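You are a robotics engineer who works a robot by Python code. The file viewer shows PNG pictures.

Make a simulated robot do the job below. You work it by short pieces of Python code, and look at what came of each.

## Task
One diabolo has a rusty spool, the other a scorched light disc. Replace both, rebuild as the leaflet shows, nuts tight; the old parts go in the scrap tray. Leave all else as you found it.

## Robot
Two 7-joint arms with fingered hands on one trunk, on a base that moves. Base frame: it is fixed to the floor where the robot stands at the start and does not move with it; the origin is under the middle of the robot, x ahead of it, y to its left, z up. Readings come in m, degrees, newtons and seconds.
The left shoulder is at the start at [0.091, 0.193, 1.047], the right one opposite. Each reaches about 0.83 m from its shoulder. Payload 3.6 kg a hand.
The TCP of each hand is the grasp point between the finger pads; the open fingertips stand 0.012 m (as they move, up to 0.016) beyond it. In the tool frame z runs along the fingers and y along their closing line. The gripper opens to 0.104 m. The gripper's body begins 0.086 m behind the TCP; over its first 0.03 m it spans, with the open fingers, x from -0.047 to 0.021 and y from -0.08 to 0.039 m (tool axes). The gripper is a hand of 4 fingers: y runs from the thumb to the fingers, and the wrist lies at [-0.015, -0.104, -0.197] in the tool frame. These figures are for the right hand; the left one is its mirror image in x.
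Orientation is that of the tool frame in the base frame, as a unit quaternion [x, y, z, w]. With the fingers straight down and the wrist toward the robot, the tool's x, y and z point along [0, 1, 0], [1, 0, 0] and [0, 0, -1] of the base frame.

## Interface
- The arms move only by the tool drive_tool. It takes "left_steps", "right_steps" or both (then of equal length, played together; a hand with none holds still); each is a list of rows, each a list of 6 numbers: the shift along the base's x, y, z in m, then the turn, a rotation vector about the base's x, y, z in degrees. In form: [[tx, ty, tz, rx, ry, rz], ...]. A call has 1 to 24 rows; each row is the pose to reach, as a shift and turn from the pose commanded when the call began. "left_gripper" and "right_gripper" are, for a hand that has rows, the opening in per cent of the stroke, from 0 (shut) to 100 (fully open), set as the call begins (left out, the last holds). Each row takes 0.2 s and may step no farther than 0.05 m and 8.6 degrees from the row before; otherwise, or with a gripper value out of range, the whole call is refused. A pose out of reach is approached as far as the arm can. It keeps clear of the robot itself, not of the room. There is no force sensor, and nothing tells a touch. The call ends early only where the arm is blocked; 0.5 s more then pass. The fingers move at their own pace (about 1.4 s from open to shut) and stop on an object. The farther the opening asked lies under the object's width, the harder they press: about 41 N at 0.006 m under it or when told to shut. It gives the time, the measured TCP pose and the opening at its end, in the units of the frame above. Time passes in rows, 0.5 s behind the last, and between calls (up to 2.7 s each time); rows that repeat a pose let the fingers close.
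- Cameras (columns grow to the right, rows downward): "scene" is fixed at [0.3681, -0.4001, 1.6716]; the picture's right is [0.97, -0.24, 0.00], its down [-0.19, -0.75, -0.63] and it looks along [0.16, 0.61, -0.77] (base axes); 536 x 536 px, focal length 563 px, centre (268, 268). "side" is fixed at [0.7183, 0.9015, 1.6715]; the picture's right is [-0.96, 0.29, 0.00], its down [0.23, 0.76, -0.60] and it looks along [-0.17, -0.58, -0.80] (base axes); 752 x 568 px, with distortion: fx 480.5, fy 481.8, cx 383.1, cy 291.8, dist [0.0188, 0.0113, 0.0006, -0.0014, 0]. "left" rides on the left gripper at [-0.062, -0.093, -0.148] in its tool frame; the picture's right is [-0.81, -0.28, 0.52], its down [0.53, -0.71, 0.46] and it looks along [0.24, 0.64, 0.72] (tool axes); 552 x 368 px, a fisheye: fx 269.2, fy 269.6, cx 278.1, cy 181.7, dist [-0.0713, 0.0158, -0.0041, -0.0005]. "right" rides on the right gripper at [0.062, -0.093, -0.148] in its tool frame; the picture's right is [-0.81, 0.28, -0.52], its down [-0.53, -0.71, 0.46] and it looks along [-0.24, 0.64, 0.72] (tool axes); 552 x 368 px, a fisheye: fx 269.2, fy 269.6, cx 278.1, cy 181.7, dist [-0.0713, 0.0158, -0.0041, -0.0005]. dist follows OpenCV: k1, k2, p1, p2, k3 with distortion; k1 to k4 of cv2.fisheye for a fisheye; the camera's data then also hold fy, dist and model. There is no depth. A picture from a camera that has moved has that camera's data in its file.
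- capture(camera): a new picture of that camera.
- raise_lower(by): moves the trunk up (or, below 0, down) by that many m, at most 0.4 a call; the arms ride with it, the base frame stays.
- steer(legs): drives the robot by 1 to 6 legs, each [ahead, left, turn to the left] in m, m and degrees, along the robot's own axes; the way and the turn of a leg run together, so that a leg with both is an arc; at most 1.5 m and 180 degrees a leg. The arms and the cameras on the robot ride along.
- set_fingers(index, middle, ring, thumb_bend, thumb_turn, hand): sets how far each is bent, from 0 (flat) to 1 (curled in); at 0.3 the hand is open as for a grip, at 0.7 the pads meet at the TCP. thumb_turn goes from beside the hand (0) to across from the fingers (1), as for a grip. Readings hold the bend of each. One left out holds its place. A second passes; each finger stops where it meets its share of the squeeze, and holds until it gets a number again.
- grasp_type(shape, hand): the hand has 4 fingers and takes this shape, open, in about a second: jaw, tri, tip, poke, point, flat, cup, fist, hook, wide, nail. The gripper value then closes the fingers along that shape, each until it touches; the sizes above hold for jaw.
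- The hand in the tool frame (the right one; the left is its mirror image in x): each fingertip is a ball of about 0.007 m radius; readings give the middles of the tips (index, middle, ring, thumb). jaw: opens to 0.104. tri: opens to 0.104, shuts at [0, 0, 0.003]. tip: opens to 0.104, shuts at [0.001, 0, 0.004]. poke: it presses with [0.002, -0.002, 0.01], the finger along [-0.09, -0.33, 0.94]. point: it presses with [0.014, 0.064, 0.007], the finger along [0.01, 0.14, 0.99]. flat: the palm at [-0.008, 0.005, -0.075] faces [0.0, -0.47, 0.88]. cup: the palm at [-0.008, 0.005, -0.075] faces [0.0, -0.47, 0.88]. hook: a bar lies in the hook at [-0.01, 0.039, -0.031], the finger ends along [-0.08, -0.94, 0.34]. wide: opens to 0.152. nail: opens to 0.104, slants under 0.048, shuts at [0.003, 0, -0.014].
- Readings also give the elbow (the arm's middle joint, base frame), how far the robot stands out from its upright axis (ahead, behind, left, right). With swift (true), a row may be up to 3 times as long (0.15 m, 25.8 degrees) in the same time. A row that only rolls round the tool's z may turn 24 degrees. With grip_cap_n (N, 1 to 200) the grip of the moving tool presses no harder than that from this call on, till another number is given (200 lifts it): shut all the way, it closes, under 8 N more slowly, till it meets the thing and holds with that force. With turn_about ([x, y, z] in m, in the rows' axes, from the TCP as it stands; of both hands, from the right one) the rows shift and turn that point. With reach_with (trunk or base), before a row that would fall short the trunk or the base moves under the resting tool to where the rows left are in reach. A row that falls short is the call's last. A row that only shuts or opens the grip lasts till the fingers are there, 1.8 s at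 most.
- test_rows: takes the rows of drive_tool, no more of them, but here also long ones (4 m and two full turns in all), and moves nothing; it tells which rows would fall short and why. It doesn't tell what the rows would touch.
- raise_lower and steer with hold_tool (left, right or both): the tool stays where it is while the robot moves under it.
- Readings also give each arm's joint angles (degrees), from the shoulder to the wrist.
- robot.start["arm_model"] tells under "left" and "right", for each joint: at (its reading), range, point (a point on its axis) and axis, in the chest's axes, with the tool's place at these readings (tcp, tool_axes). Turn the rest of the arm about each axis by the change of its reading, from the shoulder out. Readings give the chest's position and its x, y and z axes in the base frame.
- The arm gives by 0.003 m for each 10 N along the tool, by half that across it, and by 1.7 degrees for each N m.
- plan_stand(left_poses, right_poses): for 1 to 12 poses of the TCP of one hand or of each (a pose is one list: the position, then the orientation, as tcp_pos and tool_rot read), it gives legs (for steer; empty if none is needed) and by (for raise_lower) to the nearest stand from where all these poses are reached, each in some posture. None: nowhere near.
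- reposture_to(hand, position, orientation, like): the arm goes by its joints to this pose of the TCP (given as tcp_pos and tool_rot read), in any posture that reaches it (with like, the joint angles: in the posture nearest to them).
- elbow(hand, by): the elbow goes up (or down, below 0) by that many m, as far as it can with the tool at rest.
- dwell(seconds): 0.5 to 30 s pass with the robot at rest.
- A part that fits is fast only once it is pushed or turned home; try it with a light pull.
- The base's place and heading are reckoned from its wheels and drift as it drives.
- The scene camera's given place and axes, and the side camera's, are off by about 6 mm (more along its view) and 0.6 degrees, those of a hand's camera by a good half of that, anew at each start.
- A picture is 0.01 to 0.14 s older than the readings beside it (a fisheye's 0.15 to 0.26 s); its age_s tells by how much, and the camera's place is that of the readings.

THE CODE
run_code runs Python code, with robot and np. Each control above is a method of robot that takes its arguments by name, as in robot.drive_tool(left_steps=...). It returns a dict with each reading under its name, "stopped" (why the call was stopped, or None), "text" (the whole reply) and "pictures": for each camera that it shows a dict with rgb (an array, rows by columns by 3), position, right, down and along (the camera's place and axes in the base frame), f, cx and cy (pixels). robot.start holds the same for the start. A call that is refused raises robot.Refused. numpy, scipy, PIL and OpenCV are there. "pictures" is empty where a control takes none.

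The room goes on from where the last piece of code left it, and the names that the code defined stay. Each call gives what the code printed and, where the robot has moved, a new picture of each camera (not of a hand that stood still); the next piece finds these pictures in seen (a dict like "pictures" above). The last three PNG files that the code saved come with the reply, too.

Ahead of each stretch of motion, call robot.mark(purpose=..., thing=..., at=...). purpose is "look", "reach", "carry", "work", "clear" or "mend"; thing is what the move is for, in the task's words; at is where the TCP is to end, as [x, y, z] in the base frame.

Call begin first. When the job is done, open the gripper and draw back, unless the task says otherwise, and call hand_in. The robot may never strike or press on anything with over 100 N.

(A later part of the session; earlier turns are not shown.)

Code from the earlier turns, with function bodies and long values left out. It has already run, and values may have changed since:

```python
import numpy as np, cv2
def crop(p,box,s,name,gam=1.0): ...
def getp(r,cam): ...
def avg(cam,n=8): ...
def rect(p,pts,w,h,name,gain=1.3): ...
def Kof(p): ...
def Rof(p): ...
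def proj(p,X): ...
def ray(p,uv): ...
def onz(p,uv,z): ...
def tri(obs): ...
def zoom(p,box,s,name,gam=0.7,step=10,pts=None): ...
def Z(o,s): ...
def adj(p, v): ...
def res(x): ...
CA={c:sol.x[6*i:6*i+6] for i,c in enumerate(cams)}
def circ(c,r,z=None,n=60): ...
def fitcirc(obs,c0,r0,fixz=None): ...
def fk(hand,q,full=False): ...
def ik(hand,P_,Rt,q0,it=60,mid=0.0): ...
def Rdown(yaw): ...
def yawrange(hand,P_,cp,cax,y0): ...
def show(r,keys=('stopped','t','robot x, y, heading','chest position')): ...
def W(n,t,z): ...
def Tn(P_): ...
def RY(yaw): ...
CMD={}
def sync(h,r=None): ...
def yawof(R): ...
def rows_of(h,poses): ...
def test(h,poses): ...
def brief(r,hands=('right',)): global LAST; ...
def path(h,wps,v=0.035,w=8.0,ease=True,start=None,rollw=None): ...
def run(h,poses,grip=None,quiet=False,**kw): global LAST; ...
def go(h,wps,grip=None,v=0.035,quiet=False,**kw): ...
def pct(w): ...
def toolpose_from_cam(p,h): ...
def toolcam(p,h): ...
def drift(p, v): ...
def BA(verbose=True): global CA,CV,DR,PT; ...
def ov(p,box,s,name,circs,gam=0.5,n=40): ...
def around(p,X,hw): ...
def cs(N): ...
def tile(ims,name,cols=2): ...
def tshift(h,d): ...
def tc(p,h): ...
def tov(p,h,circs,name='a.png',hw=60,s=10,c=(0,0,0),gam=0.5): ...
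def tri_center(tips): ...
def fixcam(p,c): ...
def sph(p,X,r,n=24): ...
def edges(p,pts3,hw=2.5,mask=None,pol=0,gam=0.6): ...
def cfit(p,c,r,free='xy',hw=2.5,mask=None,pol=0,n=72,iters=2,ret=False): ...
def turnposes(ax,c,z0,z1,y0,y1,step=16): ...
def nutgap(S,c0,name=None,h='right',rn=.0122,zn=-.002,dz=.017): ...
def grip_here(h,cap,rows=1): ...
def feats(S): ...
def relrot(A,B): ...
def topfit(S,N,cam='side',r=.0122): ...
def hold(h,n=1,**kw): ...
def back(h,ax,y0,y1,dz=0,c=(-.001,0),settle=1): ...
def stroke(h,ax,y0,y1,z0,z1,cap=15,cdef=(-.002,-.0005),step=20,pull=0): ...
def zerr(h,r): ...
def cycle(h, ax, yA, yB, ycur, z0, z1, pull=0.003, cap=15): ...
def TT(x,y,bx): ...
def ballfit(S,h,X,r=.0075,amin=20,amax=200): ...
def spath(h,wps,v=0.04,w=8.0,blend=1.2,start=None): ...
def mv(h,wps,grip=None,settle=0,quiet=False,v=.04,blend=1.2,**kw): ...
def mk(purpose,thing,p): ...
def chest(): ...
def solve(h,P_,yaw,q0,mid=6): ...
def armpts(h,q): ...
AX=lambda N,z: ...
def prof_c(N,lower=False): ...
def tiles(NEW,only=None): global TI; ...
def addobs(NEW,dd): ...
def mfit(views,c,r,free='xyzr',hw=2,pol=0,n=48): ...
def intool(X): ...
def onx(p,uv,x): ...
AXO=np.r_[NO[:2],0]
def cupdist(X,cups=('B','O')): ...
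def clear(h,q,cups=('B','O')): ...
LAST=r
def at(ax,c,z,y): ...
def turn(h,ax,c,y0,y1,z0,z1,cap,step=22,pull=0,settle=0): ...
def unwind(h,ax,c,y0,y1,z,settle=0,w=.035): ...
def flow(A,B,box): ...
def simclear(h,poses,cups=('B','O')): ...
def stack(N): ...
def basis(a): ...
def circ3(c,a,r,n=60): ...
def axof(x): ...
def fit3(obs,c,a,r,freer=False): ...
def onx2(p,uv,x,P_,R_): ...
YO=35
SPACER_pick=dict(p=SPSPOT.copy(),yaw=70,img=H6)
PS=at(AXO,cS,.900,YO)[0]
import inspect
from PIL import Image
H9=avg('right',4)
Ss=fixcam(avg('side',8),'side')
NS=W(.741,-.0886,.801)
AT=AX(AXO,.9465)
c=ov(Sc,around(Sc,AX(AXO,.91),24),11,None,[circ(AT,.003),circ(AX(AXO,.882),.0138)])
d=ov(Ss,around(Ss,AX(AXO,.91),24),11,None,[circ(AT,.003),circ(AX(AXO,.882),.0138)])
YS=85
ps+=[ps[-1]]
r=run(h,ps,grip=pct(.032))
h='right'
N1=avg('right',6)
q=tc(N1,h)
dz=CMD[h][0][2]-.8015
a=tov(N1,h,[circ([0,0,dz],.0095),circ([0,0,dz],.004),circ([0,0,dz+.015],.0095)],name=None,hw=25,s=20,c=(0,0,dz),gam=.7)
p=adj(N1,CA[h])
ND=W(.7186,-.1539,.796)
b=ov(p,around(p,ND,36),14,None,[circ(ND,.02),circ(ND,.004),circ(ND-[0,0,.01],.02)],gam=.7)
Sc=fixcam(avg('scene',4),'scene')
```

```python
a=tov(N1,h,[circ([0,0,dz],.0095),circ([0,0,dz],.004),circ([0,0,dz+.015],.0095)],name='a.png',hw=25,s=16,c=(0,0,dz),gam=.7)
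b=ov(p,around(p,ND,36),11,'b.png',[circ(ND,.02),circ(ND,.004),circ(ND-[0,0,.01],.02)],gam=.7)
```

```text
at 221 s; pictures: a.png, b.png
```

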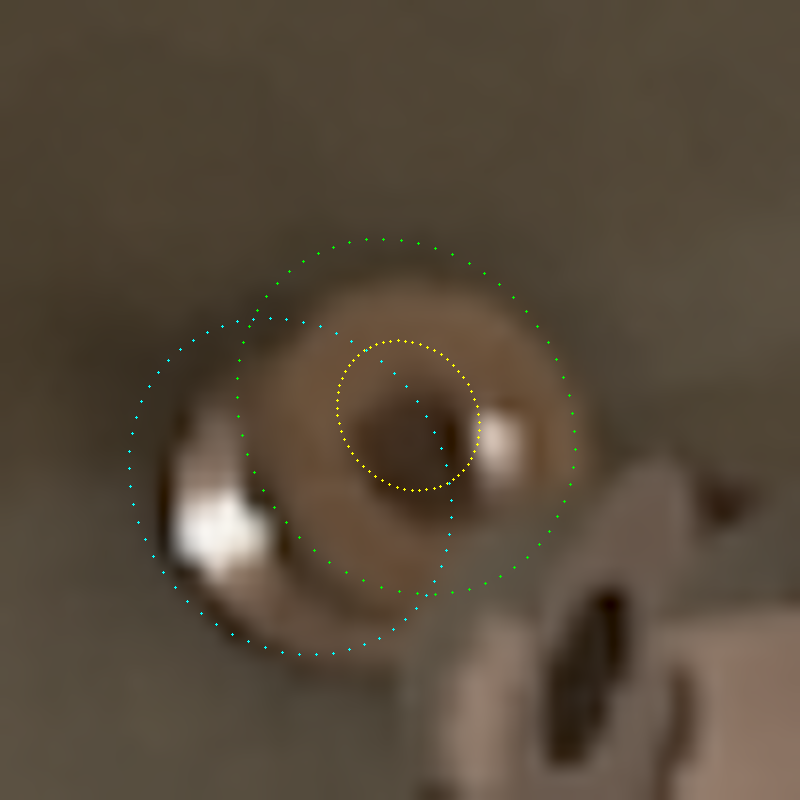

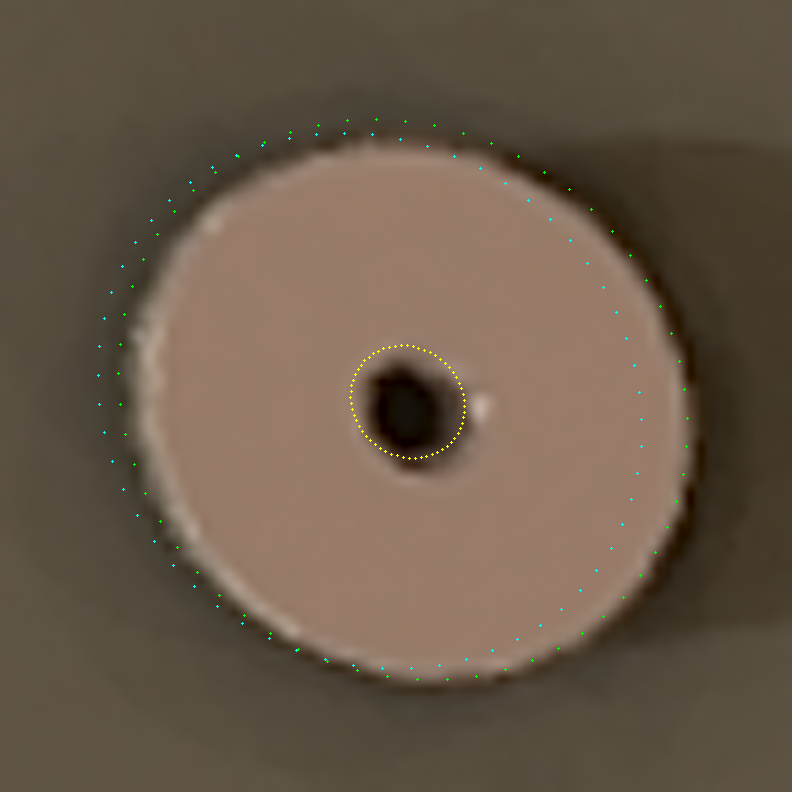

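```python
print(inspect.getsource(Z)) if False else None
bx=around(q,(0,0,dz),25)
uv=np.array([bx[0]+(428+.5)/16-.5,bx[1]+(440+.5)/16-.5])
for d_ in (dz-.001,dz,dz+.001): print(d_,onz(q,uv,d_))
X=onz(q,uv,dz)
PSN=tshift(h,[X[0],X[1]-.0005,0]); print(Tn(PSN))
mk('reach','new spool',np.r_[PSN[:2],.8012])
r=run(h,[(np.r_[PSN[:2],z],RY(YS)) for z in (.83,.813,.804,.8012,.8012)]); print(zerr(h,r),clear(h,r['right_joint angles'],('B',)))
N2=avg('right',6); q=tc(N2,h); tips=np.array(LAST['right_fingertips'])
c1=tov(N2,h,[circ([0,0,0],.009),circ([0,0,0.015],.009),circ([0,0,0],.004)]+[sph(q,tips[i],.007) for i in (0,1,3)],name='a.png',hw=40,s=11)
```

```text
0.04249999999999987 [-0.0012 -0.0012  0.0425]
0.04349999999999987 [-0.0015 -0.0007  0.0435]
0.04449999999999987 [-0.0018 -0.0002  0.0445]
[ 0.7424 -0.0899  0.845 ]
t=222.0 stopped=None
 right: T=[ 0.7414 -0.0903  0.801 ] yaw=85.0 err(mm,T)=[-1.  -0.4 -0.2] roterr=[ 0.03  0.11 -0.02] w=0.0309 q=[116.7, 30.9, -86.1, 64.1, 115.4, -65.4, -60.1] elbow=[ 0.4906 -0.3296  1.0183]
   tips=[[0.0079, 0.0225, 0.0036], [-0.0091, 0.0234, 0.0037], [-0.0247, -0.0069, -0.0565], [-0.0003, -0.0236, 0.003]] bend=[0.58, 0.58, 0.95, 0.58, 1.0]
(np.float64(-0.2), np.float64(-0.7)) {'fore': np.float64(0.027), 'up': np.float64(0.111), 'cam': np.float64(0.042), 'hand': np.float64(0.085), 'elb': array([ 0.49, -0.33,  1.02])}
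at 222 s; pictures: scene, right, side, a.png
```

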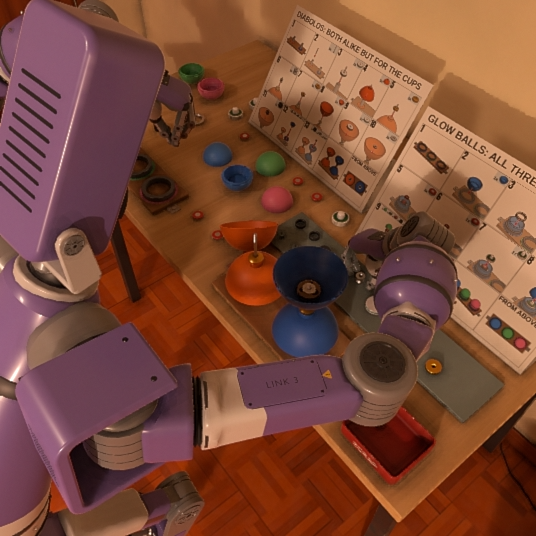

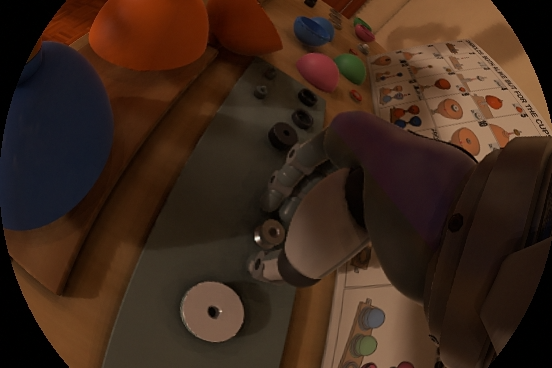

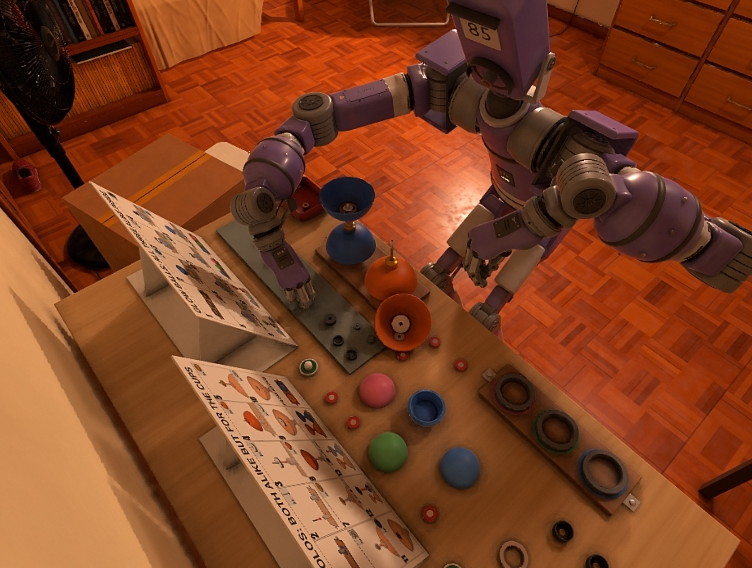

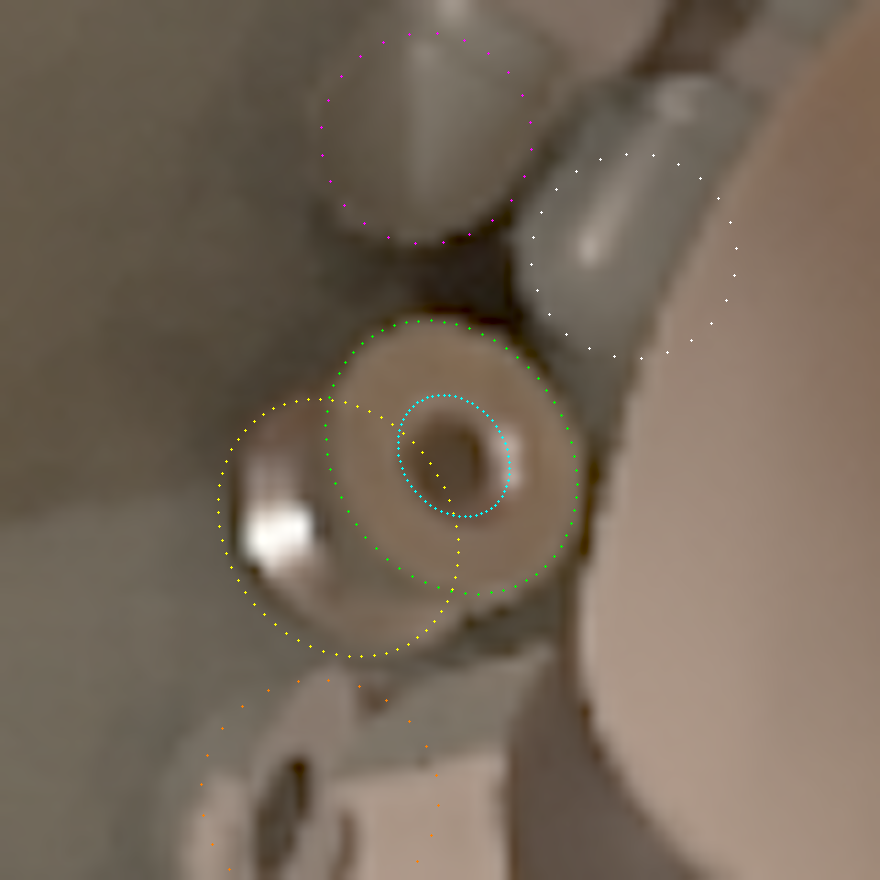

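```python
h='right'
r=hold(h,1,grip=0,grip_cap_n=10); print(tri_center(r['right_fingertips']),zerr(h,r))
mk('carry','new spool',np.r_[PS[:2],.97])
r=run(h,[(np.r_[PSN[:2],z],RY(YS)) for z in (.807,.82,.835,.835)]); print(tri_center(r['right_fingertips']))
N3=avg('right',6); q=tc(N3,h); tips=np.array(LAST['right_fingertips'])
c1=tov(N3,h,[circ([0,0.001,-.002],.009),circ([0,0.001,0.011],.009),circ([0,0.001,-.002],.004)]+[sph(q,tips[i],.007) for i in (0,1,3)],name='a.png',hw=40,s=11)
```

```text
(array([0.0004, 0.0029]), np.float64(0.013279276940125968)) (np.float64(-0.2), np.float64(-0.7))
t=224.3 stopped=None
 right: T=[ 0.7417 -0.0921  0.8347] yaw=84.9 err(mm,T)=[-0.7 -2.2 -0.3] roterr=[ 0.11 -0.03 -0.15] w=0.0083 q=[119.5, 31.6, -84.5, 65.3, 115.3, -68.4, -57.7] elbow=[ 0.4893 -0.3317  1.0351]
   tips=[[0.0081, 0.0115, 0.0046], [-0.0101, 0.0108, 0.0028], [-0.0253, -0.0051, -0.0643], [0.0, -0.0092, 0.0038]] bend=[0.67, 0.67, 1.0, 0.68, 1.0]
(array([-0.0007,  0.003 ]), np.float64(0.012222784240764924))
at 224 s; pictures: scene, right, side, a.png
```

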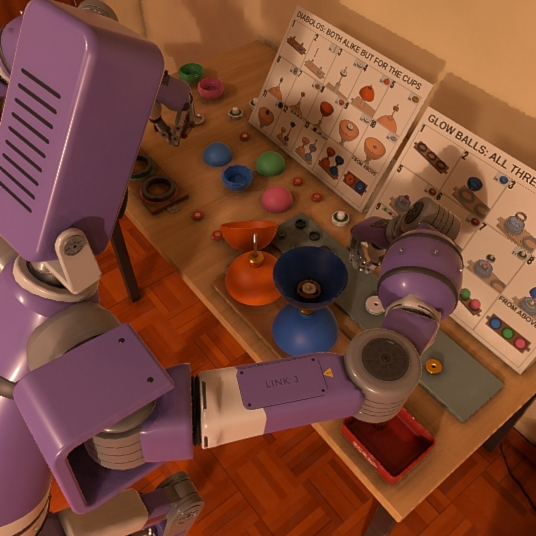

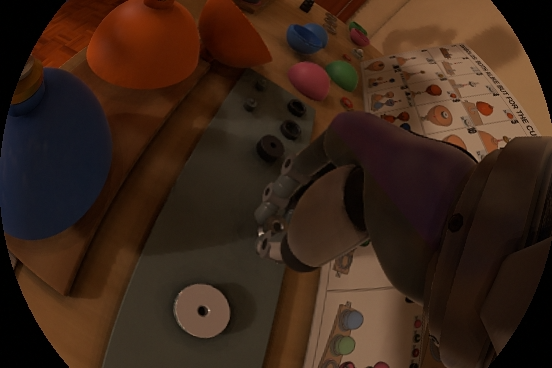

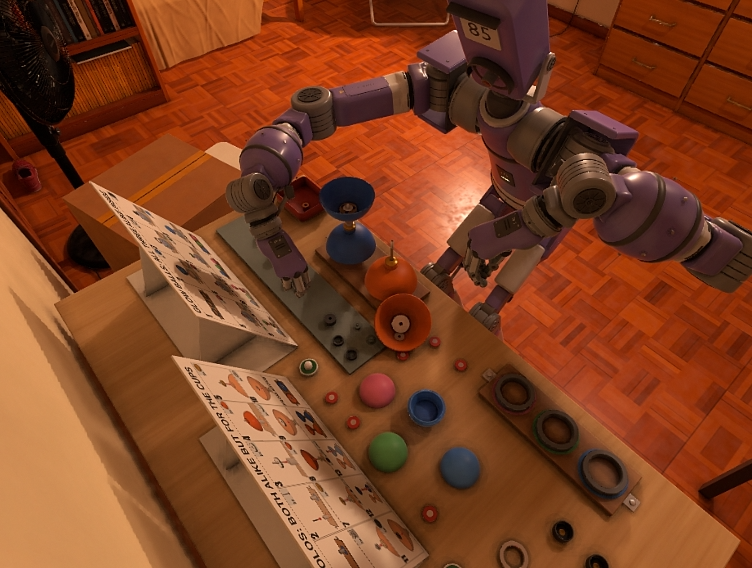

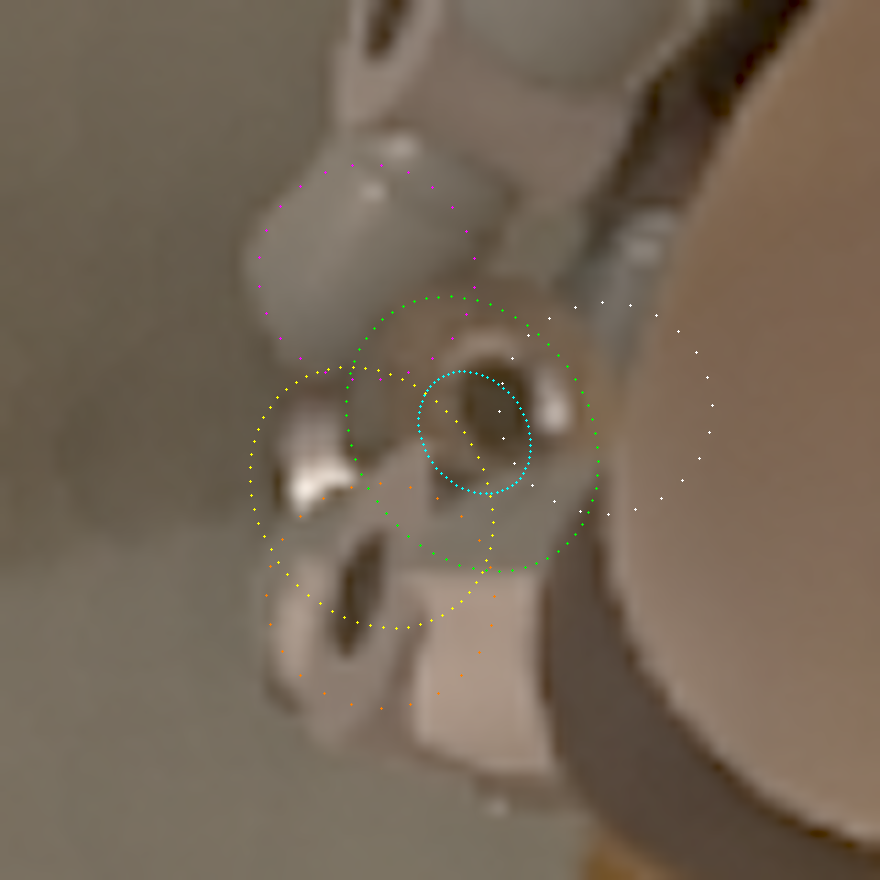

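```python
bx=around(q,(0,0,0),40)
f=lambda x,y:np.array([bx[0]+(x+.5)/11-.5,bx[1]+(y+.5)/11-.5])
print('before',onz(q,f(452,455),0))
for z in (-.001,-.002,-.003,-.004): print(z,onz(q,f(495,409),z))
tile([zoom(N2,(250,212,295,257),12,None,gam=.6,step=10),zoom(N3,(250,212,295,257),12,None,gam=.6,step=10)],'a.png')
ps=spath(h,[(W(.742,-.09,.92),YS),(W(.735,-.06,1.0),75),(W(.66,.0,1.015),50),(np.r_[PS[:2],1.0],YO),(np.r_[PS[:2],.972],YO)])
print(len(ps),simclear(h,ps,('B',)))
```

```text
before [ 0.0001 -0.0001  0.    ]
-0.001 [-0.0012  0.0039 -0.001 ]
-0.002 [-0.0008  0.0032 -0.002 ]
-0.003 [-0.0004  0.0026 -0.003 ]
-0.004 [ 0.      0.0019 -0.004 ]
12 ({'fore': 0.045, 'up': 0.117, 'cam': 0.043, 'hand': 0.079}, array([139.,  33., -82., 124.,  77., -77.,  60.]), array([ 0.48, -0.34,  1.13]))
at 224 s; pictures: a.png
```

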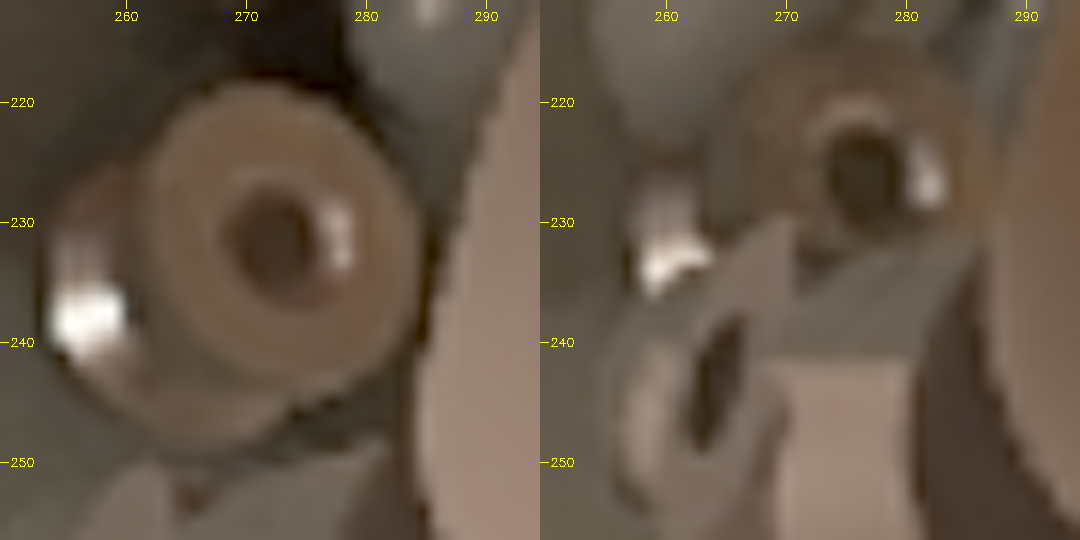

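```python
h='right'
cS=np.array([-.0004,.0028])
P1=at(PS,cS,.988,YO)[0]
mk('carry','new spool',at(PS,cS,.897,YO)[0])
ps=spath(h,[(W(.742,-.09,.92),YS),(W(.735,-.06,1.0),75),(W(.66,.0,1.015),50),(np.r_[P1[:2],1.005],YO),(P1,YO,.025)]); ps+=[ps[-1]]
r=run(h,ps); print(tri_center(r['right_fingertips']))
N4=avg('right',8); q=tc(N4,h)
dz=.988-.9465
c1=tov(N4,h,[circ([*cS,dz],.003),circ([*cS,.988-.886],.003),circ([*cS,.988-.882],.0138),circ([*cS,-.003],.004)],name='a.png',hw=36,s=13,c=(0,0,.04))
```

```text
t=227.3 stopped=None
 right: T=[0.5655 0.0221 0.9876] yaw=35.4 err(mm,T)=[ 1.1  1.1 -0.4] roterr=[ 0.09 -0.07  0.38] w=0.0086 q=[150.0, 33.2, -90.6, 123.5, 83.2, -69.0, 60.7] elbow=[ 0.463  -0.3392  1.1758]
   tips=[[0.0081, 0.0109, 0.0025], [-0.008, 0.011, 0.003], [-0.0249, -0.0055, -0.0655], [-0.0001, -0.0102, 0.0029]] bend=[0.68, 0.67, 1.0, 0.68, 1.0]
(array([-0.    ,  0.0019]), np.float64(0.012107263143642287))
at 227 s; pictures: scene, right, side, a.png
```

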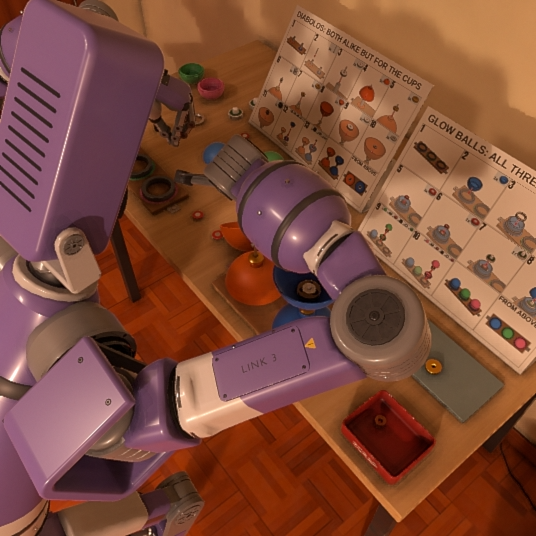

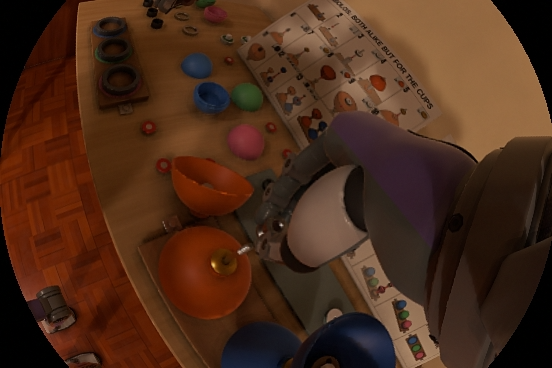

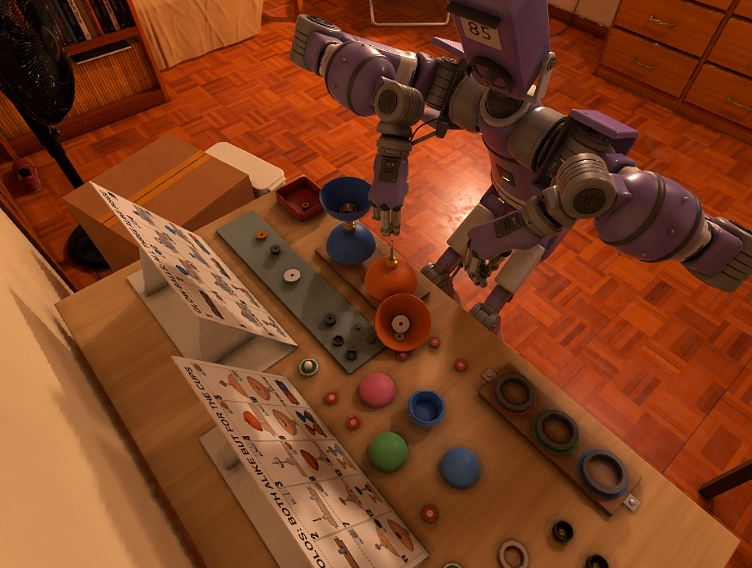

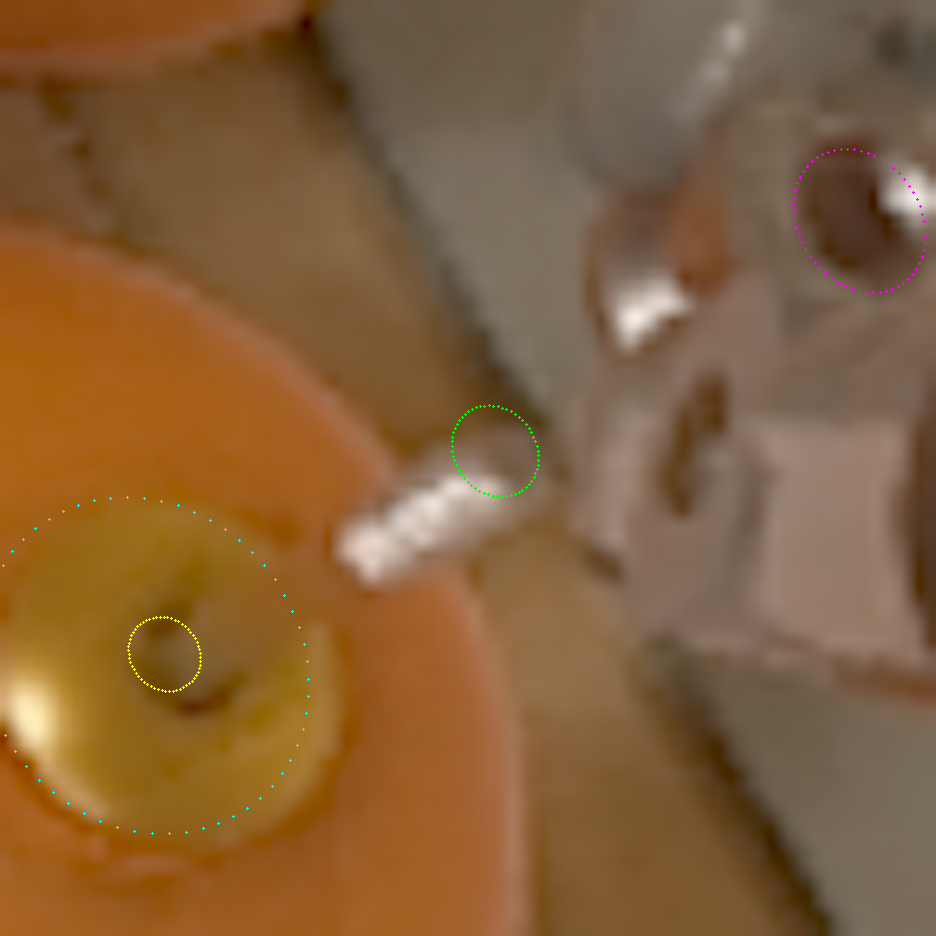

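```python
bx=around(q,(0,0,.04),36)
f=lambda x,y:np.array([bx[0]+(x+.5)/13-.5,bx[1]+(y+.5)/13-.5])
for z in (dz-.001,dz,dz+.001): print('top',onz(q,f(512,468),z))
print('base',onz(q,f(190,662),.988-.886))
print('bore',onz(q,f(862,212),-.003))
print('spacer',cfit(q,np.r_[cS,.988-.882],.0138,'xy',hw=3))
x,_,_=cfit(q,np.r_[cS,.988-.882],.0138,'xy',hw=3)
ov(q,(205,230,265,285),16,'a.png',[circ(x[:3],.0138),circ(np.r_[x[:2],.988-.886],.004),circ(np.r_[x[:2],dz],.003)],gam=.6)
Ss=fixcam(avg('side',8),'side')
ov(Ss,around(Ss,AX(AXO,.96),22),18,'b.png',[circ(AT,.003),circ(np.r_[PS[:2],.988-.0105],.009),circ(np.r_[PS[:2],.988+.003],.009)])
```

```text
top [-0.0015  0.0018  0.0405]
top [-0.0018  0.0023  0.0415]
top [-0.0022  0.0028  0.0425]
base [-0.0025  0.0032  0.102 ]
bore [-0.0004  0.0033 -0.003 ]
spacer (array([-0.0028,  0.0032,  0.106 ,  0.0138]), 0.473, 71)
at 227 s; pictures: a.png, b.png
```

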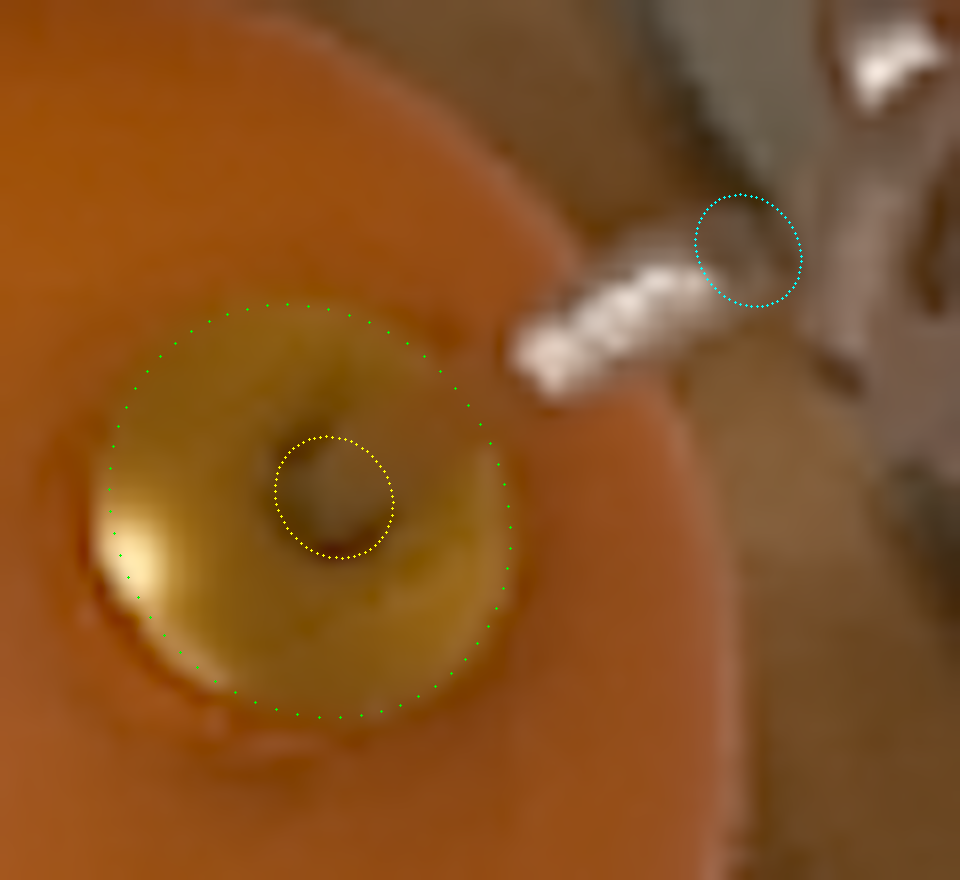

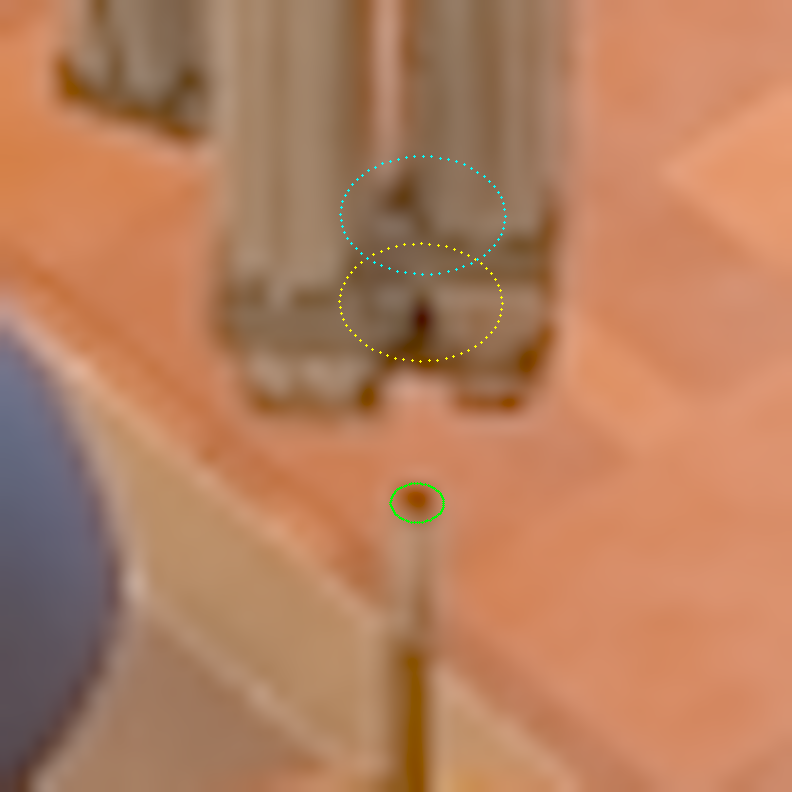

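```python
h='right'
P2=tshift(h,[-.0011,-.0005,0])
r=run(h,[(np.r_[P2[:2],z],RY(YO)) for z in (.975,.964,.959,.956,.953,.950,.950)]); print(tri_center(r['right_fingertips']),zerr(h,r))
N5=avg('right',6); q=tc(N5,h)
tile([zoom(N4,(235,205,300,270),8,None,gam=.6,step=10),zoom(N5,(235,205,300,270),8,None,gam=.6,step=10)],'a.png')
```

```text
t=229.1 stopped=None
 right: T=[0.5643 0.0192 0.9517] yaw=35.4 err(mm,T)=[-0.3 -0.6  1.7] roterr=[0.   0.   0.38] w=0.0087 q=[146.0, 34.0, -93.2, 126.6, 76.6, -67.4, 63.6] elbow=[ 0.4685 -0.3414  1.1565]
   tips=[[0.0081, 0.0109, 0.0025], [-0.008, 0.011, 0.003], [-0.0249, -0.0055, -0.0655], [0.0002, -0.0095, 0.0029]] bend=[0.68, 0.67, 1.0, 0.68, 1.0]
(array([-0.    ,  0.0023]), np.float64(0.01181028686379308)) (np.float64(1.7), np.float64(1.0))
at 229 s; pictures: scene, right, side, a.png
```

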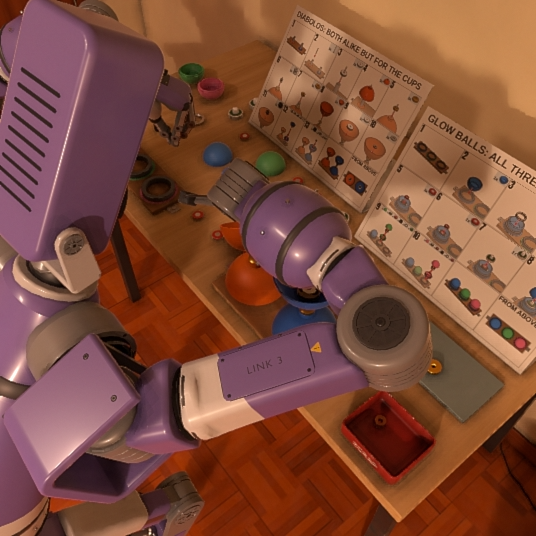

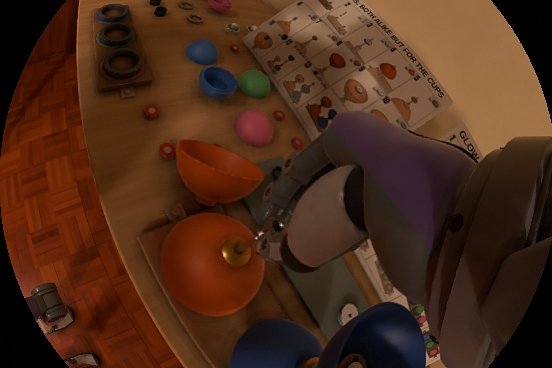

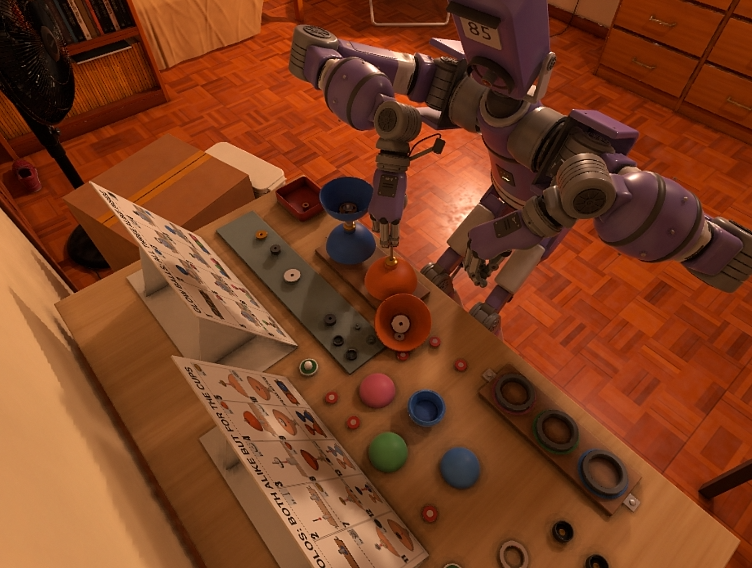

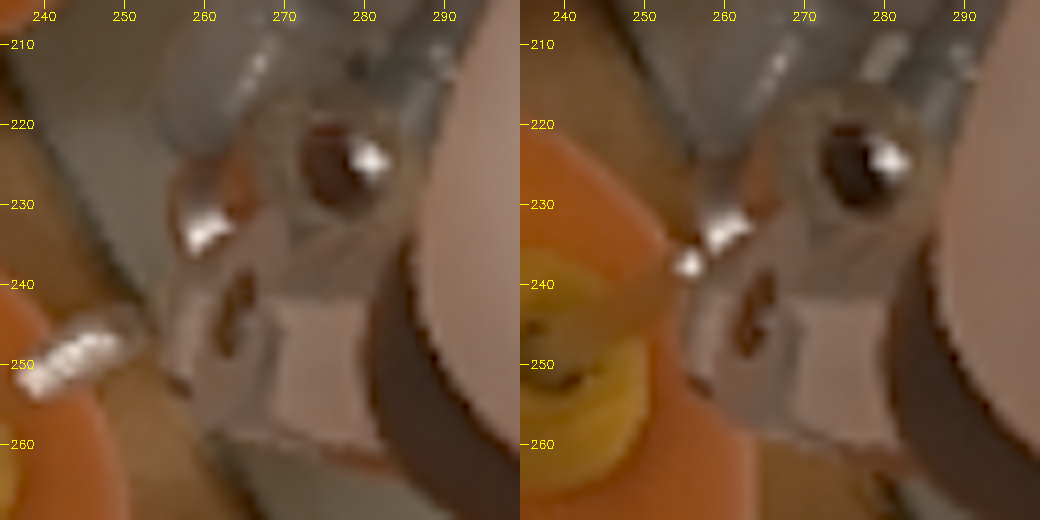

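```python
h='right'
r=run(h,[(np.r_[P2[:2],z],RY(YO)) for z in (.944,.934,.922)],quiet=True); print(zerr(h,r))
if zerr(h,r)[0]<4:
    r=run(h,[(np.r_[P2[:2],z],RY(YO)) for z in (.910,.902,.8985,.8985)]); print(tri_center(r['right_fingertips']),zerr(h,r))
N6=avg('right',6); q=tc(N6,h)
tile([zoom(H9,(235,205,300,270),8,None,gam=.6,step=10),zoom(N6,(235,205,300,270),8,None,gam=.6,step=10)],'a.png')
```

```text
(np.float64(0.4), np.float64(0.4))
t=231.1 stopped=None
 right: T=[0.5644 0.0193 0.8993] yaw=35.4 err(mm,T)=[-0.3 -0.5  0.8] roterr=[0.   0.   0.38] w=0.0087 q=[139.6, 33.7, -97.0, 128.9, 66.4, -65.9, 67.6] elbow=[ 0.4783 -0.3384  1.1243]
   tips=[[0.0081, 0.0109, 0.0025], [-0.008, 0.011, 0.003], [-0.0249, -0.0055, -0.0655], [0.0002, -0.0095, 0.0029]] bend=[0.68, 0.67, 1.0, 0.68, 1.0]
(array([-0.    ,  0.0023]), np.float64(0.01181028686379308)) (np.float64(0.8), np.float64(0.6))
at 231 s; pictures: scene, right, side, a.png
```

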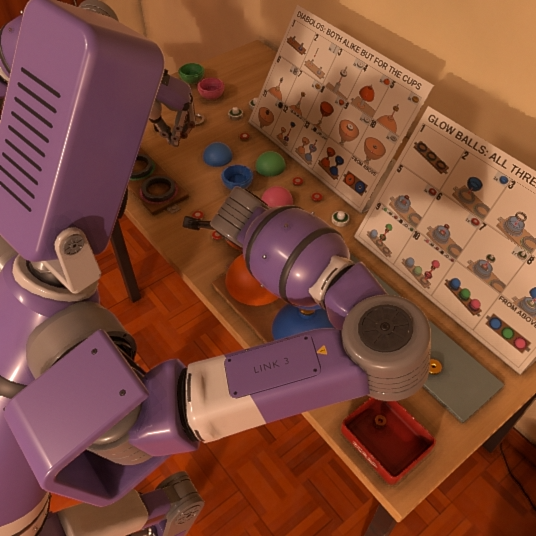

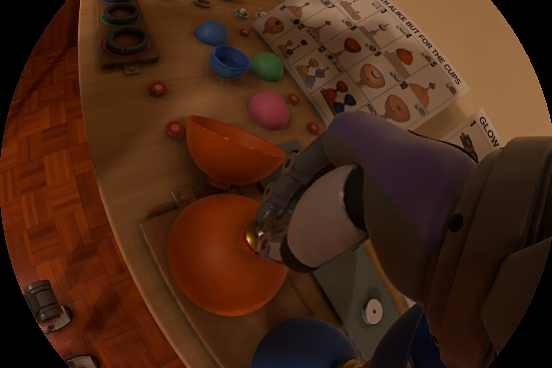

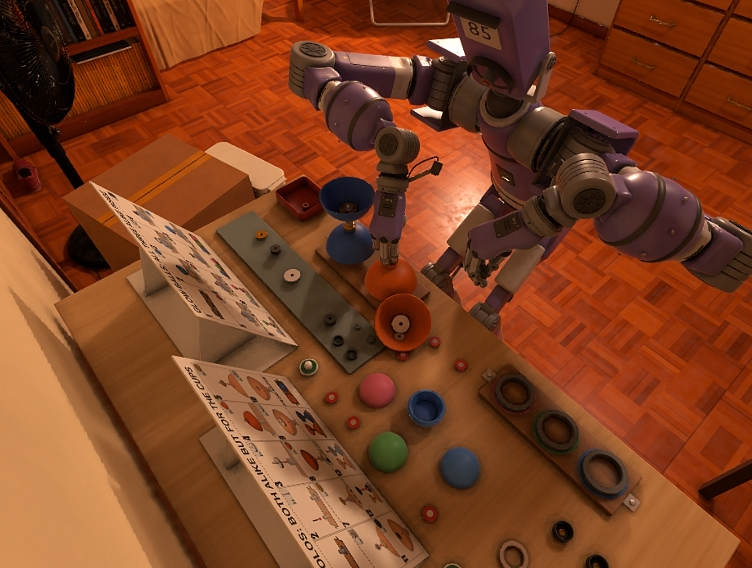

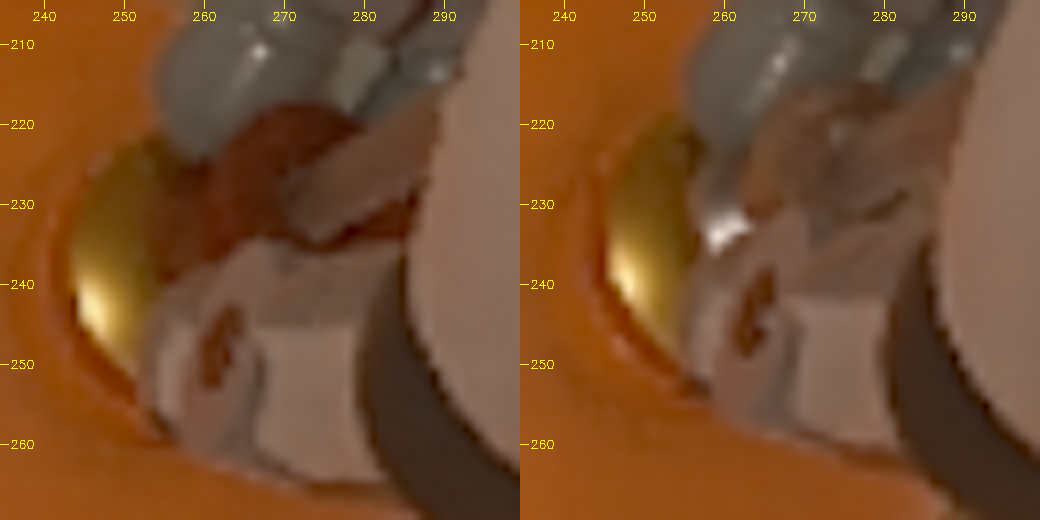

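```python
h='right'
print(SPACER_pick if not isinstance(SPACER_pick,dict) else SPACER_pick.keys()) if False else None
SP=W(.70,-.315,.7977)+RY(70)@np.array([.001,0,0])
Sc=fixcam(avg('scene',6),'scene'); Ss=fixcam(avg('side',6),'side')
print(Tn(SP)); x,e=mfit([(Sc,None),(Ss,None)],SP,.0138,'xyz'); print(Tn(x[:3]),e)
a=ov(Sc,around(Sc,SP,16),14,None,[circ(SP,.0138)]); b=ov(Ss,around(Ss,SP,16),14,None,[circ(SP,.0138)]); tile([a,b],'a.png')
mk('clear','new spool',np.r_[P2[:2],1.0])
r=run(h,[CMD[h]]*2,grip=pct(.042),quiet=True); print(r['right_gripper_width'])
mk('reach','brass spacer',np.r_[SP[:2],.801])
ps=spath(h,[(np.r_[P2[:2],.975],YO,.03),(np.r_[P2[:2],1.018],YO),(W(.64,-.20,1.018),60),(np.r_[SP[:2],.90],70),(np.r_[SP[:2],.835],70)]); ps+=[ps[-1]]
print(len(ps),simclear(h,ps,('B',)))
r=run(h,ps)
K1=avg('right',6); q=tc(K1,h); dz=.835-.7977
x,e,n_=cfit(q,np.r_[0,0,dz],.0138,'xy',hw=3); print(x,e,n_)
tov(K1,h,[circ([0,0,dz],.0138),circ(x[:3],.0138)],name='b.png',hw=30,s=14,c=(0,0,dz))
```

```text
[ 0.6991 -0.3147  0.7977]
[ 0.7015 -0.3113  0.7971] 0.25
0.0426
18 ({'fore': 0.073, 'up': 0.17, 'cam': 0.124, 'hand': 0.042}, array([107.,  58., -67.,  72., 111., -76., -62.]), array([ 0.39, -0.44,  1.01]))
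t=236.6 stopped=None
 right: T=[ 0.6985 -0.3145  0.8371] yaw=70.0 err(mm,T)=[-0.6  0.2  2.1] roterr=[-0.11  0.04 -0.01] w=0.0435 q=[119.4, 60.3, -85.7, 72.6, 120.3, -70.4, -64.3] elbow=[ 0.3913 -0.4492  1.0448]
   tips=[[0.0083, 0.0279, 0.0042], [-0.0082, 0.0284, 0.0037], [-0.0251, -0.0064, -0.0553], [0.0001, -0.0284, 0.0031]] bend=[0.54, 0.54, 0.95, 0.53, 1.0]
[-0.0012  0.0021  0.0373  0.0138] 0.326 65
at 237 s; pictures: scene, right, side, a.png, b.png
```

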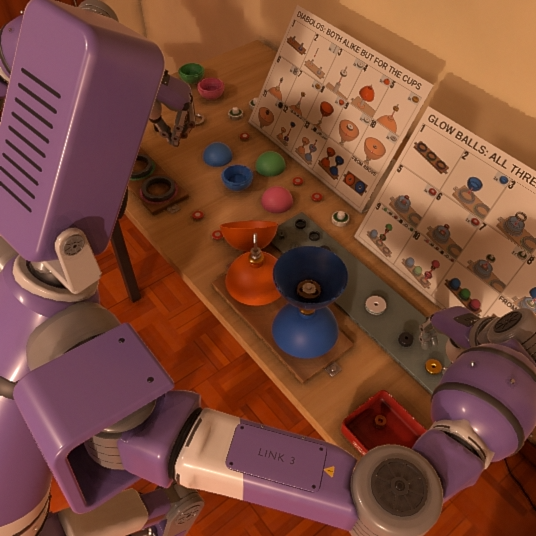

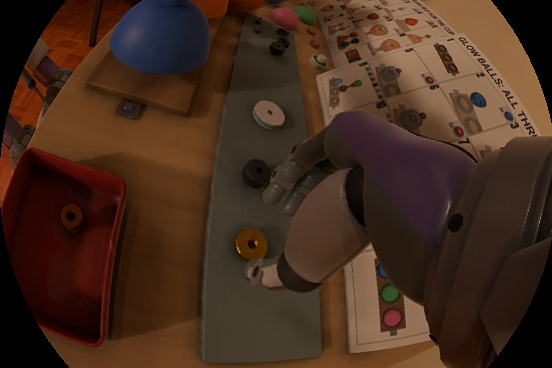

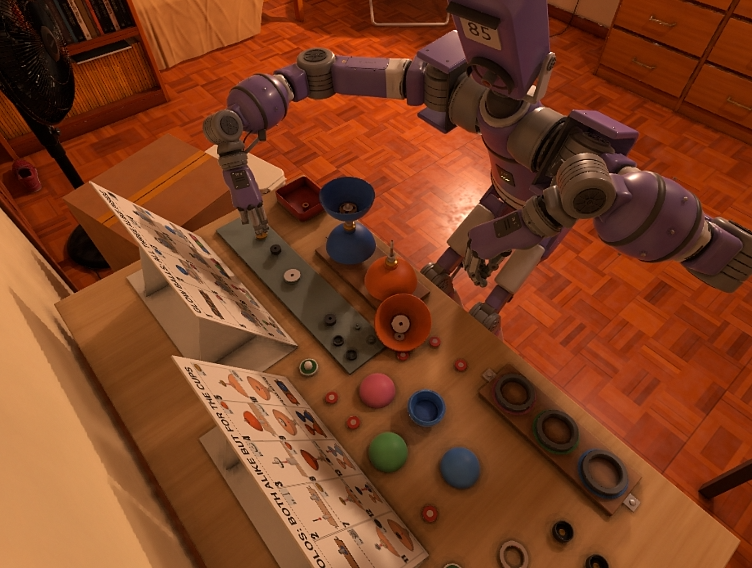

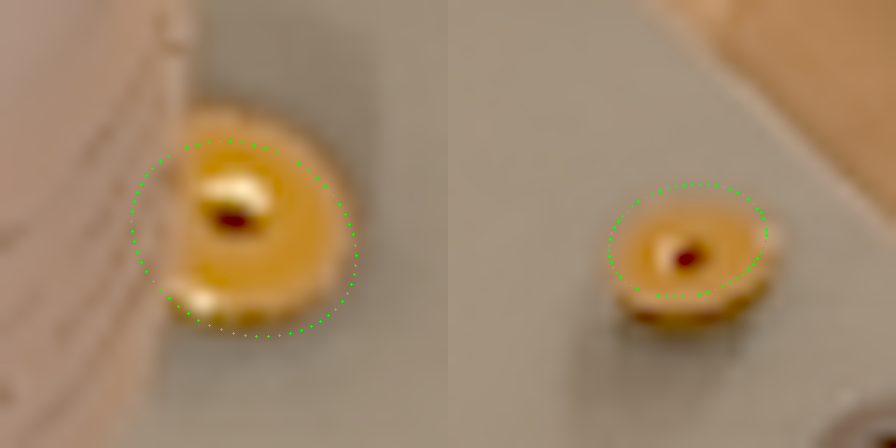

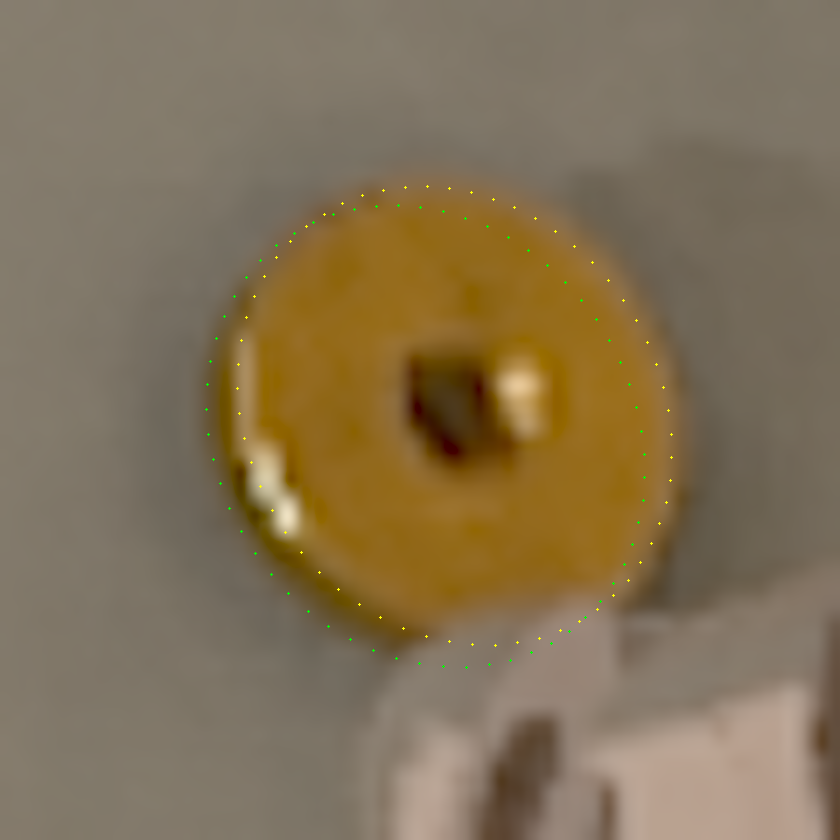

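```python
h='right'
P3=tshift(h,[-.0014,.0028,0])
r=run(h,[(np.r_[P3[:2],z],RY(70)) for z in (.822,.809,.8025,.8003,.8003)],quiet=True); print(zerr(h,r))
K2=avg('right',4); q=tc(K2,h)
x,e,n_=cfit(q,np.r_[0,0,.003],.0138,'xy',hw=3); print(x,e,n_)
a=tov(K2,h,[circ([0,0,.003],.0138),circ(x[:3],.0138)],name=None,hw=35,s=7)
if np.linalg.norm(x[:2])<.002:
    r=hold(h,1,grip=0,grip_cap_n=10); print(tri_center(r['right_fingertips']),zerr(h,r))
    mk('carry','brass spacer',np.r_[PS[:2],.912])
    r=run(h,[(np.r_[P3[:2],z],RY(70)) for z in (.805,.813,.82,.82)]); print(tri_center(r['right_fingertips']))
    K3=avg('right',6)
    b=tov(K3,h,[circ([0,0,.003],.0138),circ([0,0,.003],.004)],name=None,hw=35,s=7)
    tile([a,b],'a.png')
else: Image.fromarray(a).save('a.png')
```

```text
(np.float64(0.6), np.float64(1.4))
[0.0006 0.     0.003  0.0138] 0.269 65
(array([-0.0003,  0.0007]), np.float64(0.018458815497045714)) (np.float64(0.8), np.float64(1.3))
t=240.5 stopped=None
 right: T=[ 0.7021 -0.3126  0.8205] yaw=70.0 err(mm,T)=[ 0.7 -0.1  0.5] roterr=[-0.11  0.04 -0.01] w=0.0088 q=[116.7, 59.2, -84.3, 71.2, 119.5, -69.4, -65.4] elbow=[ 0.3942 -0.4438  1.0352]
   tips=[[0.01, 0.0114, 0.004], [-0.0092, 0.011, 0.0045], [-0.0244, -0.0071, -0.0564], [-0.0002, -0.012, 0.0029]] bend=[0.67, 0.67, 0.95, 0.67, 1.0]
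(array([0.0006, 0.0016]), np.float64(0.013597709546058715))
at 241 s; pictures: scene, right, side, a.png
```

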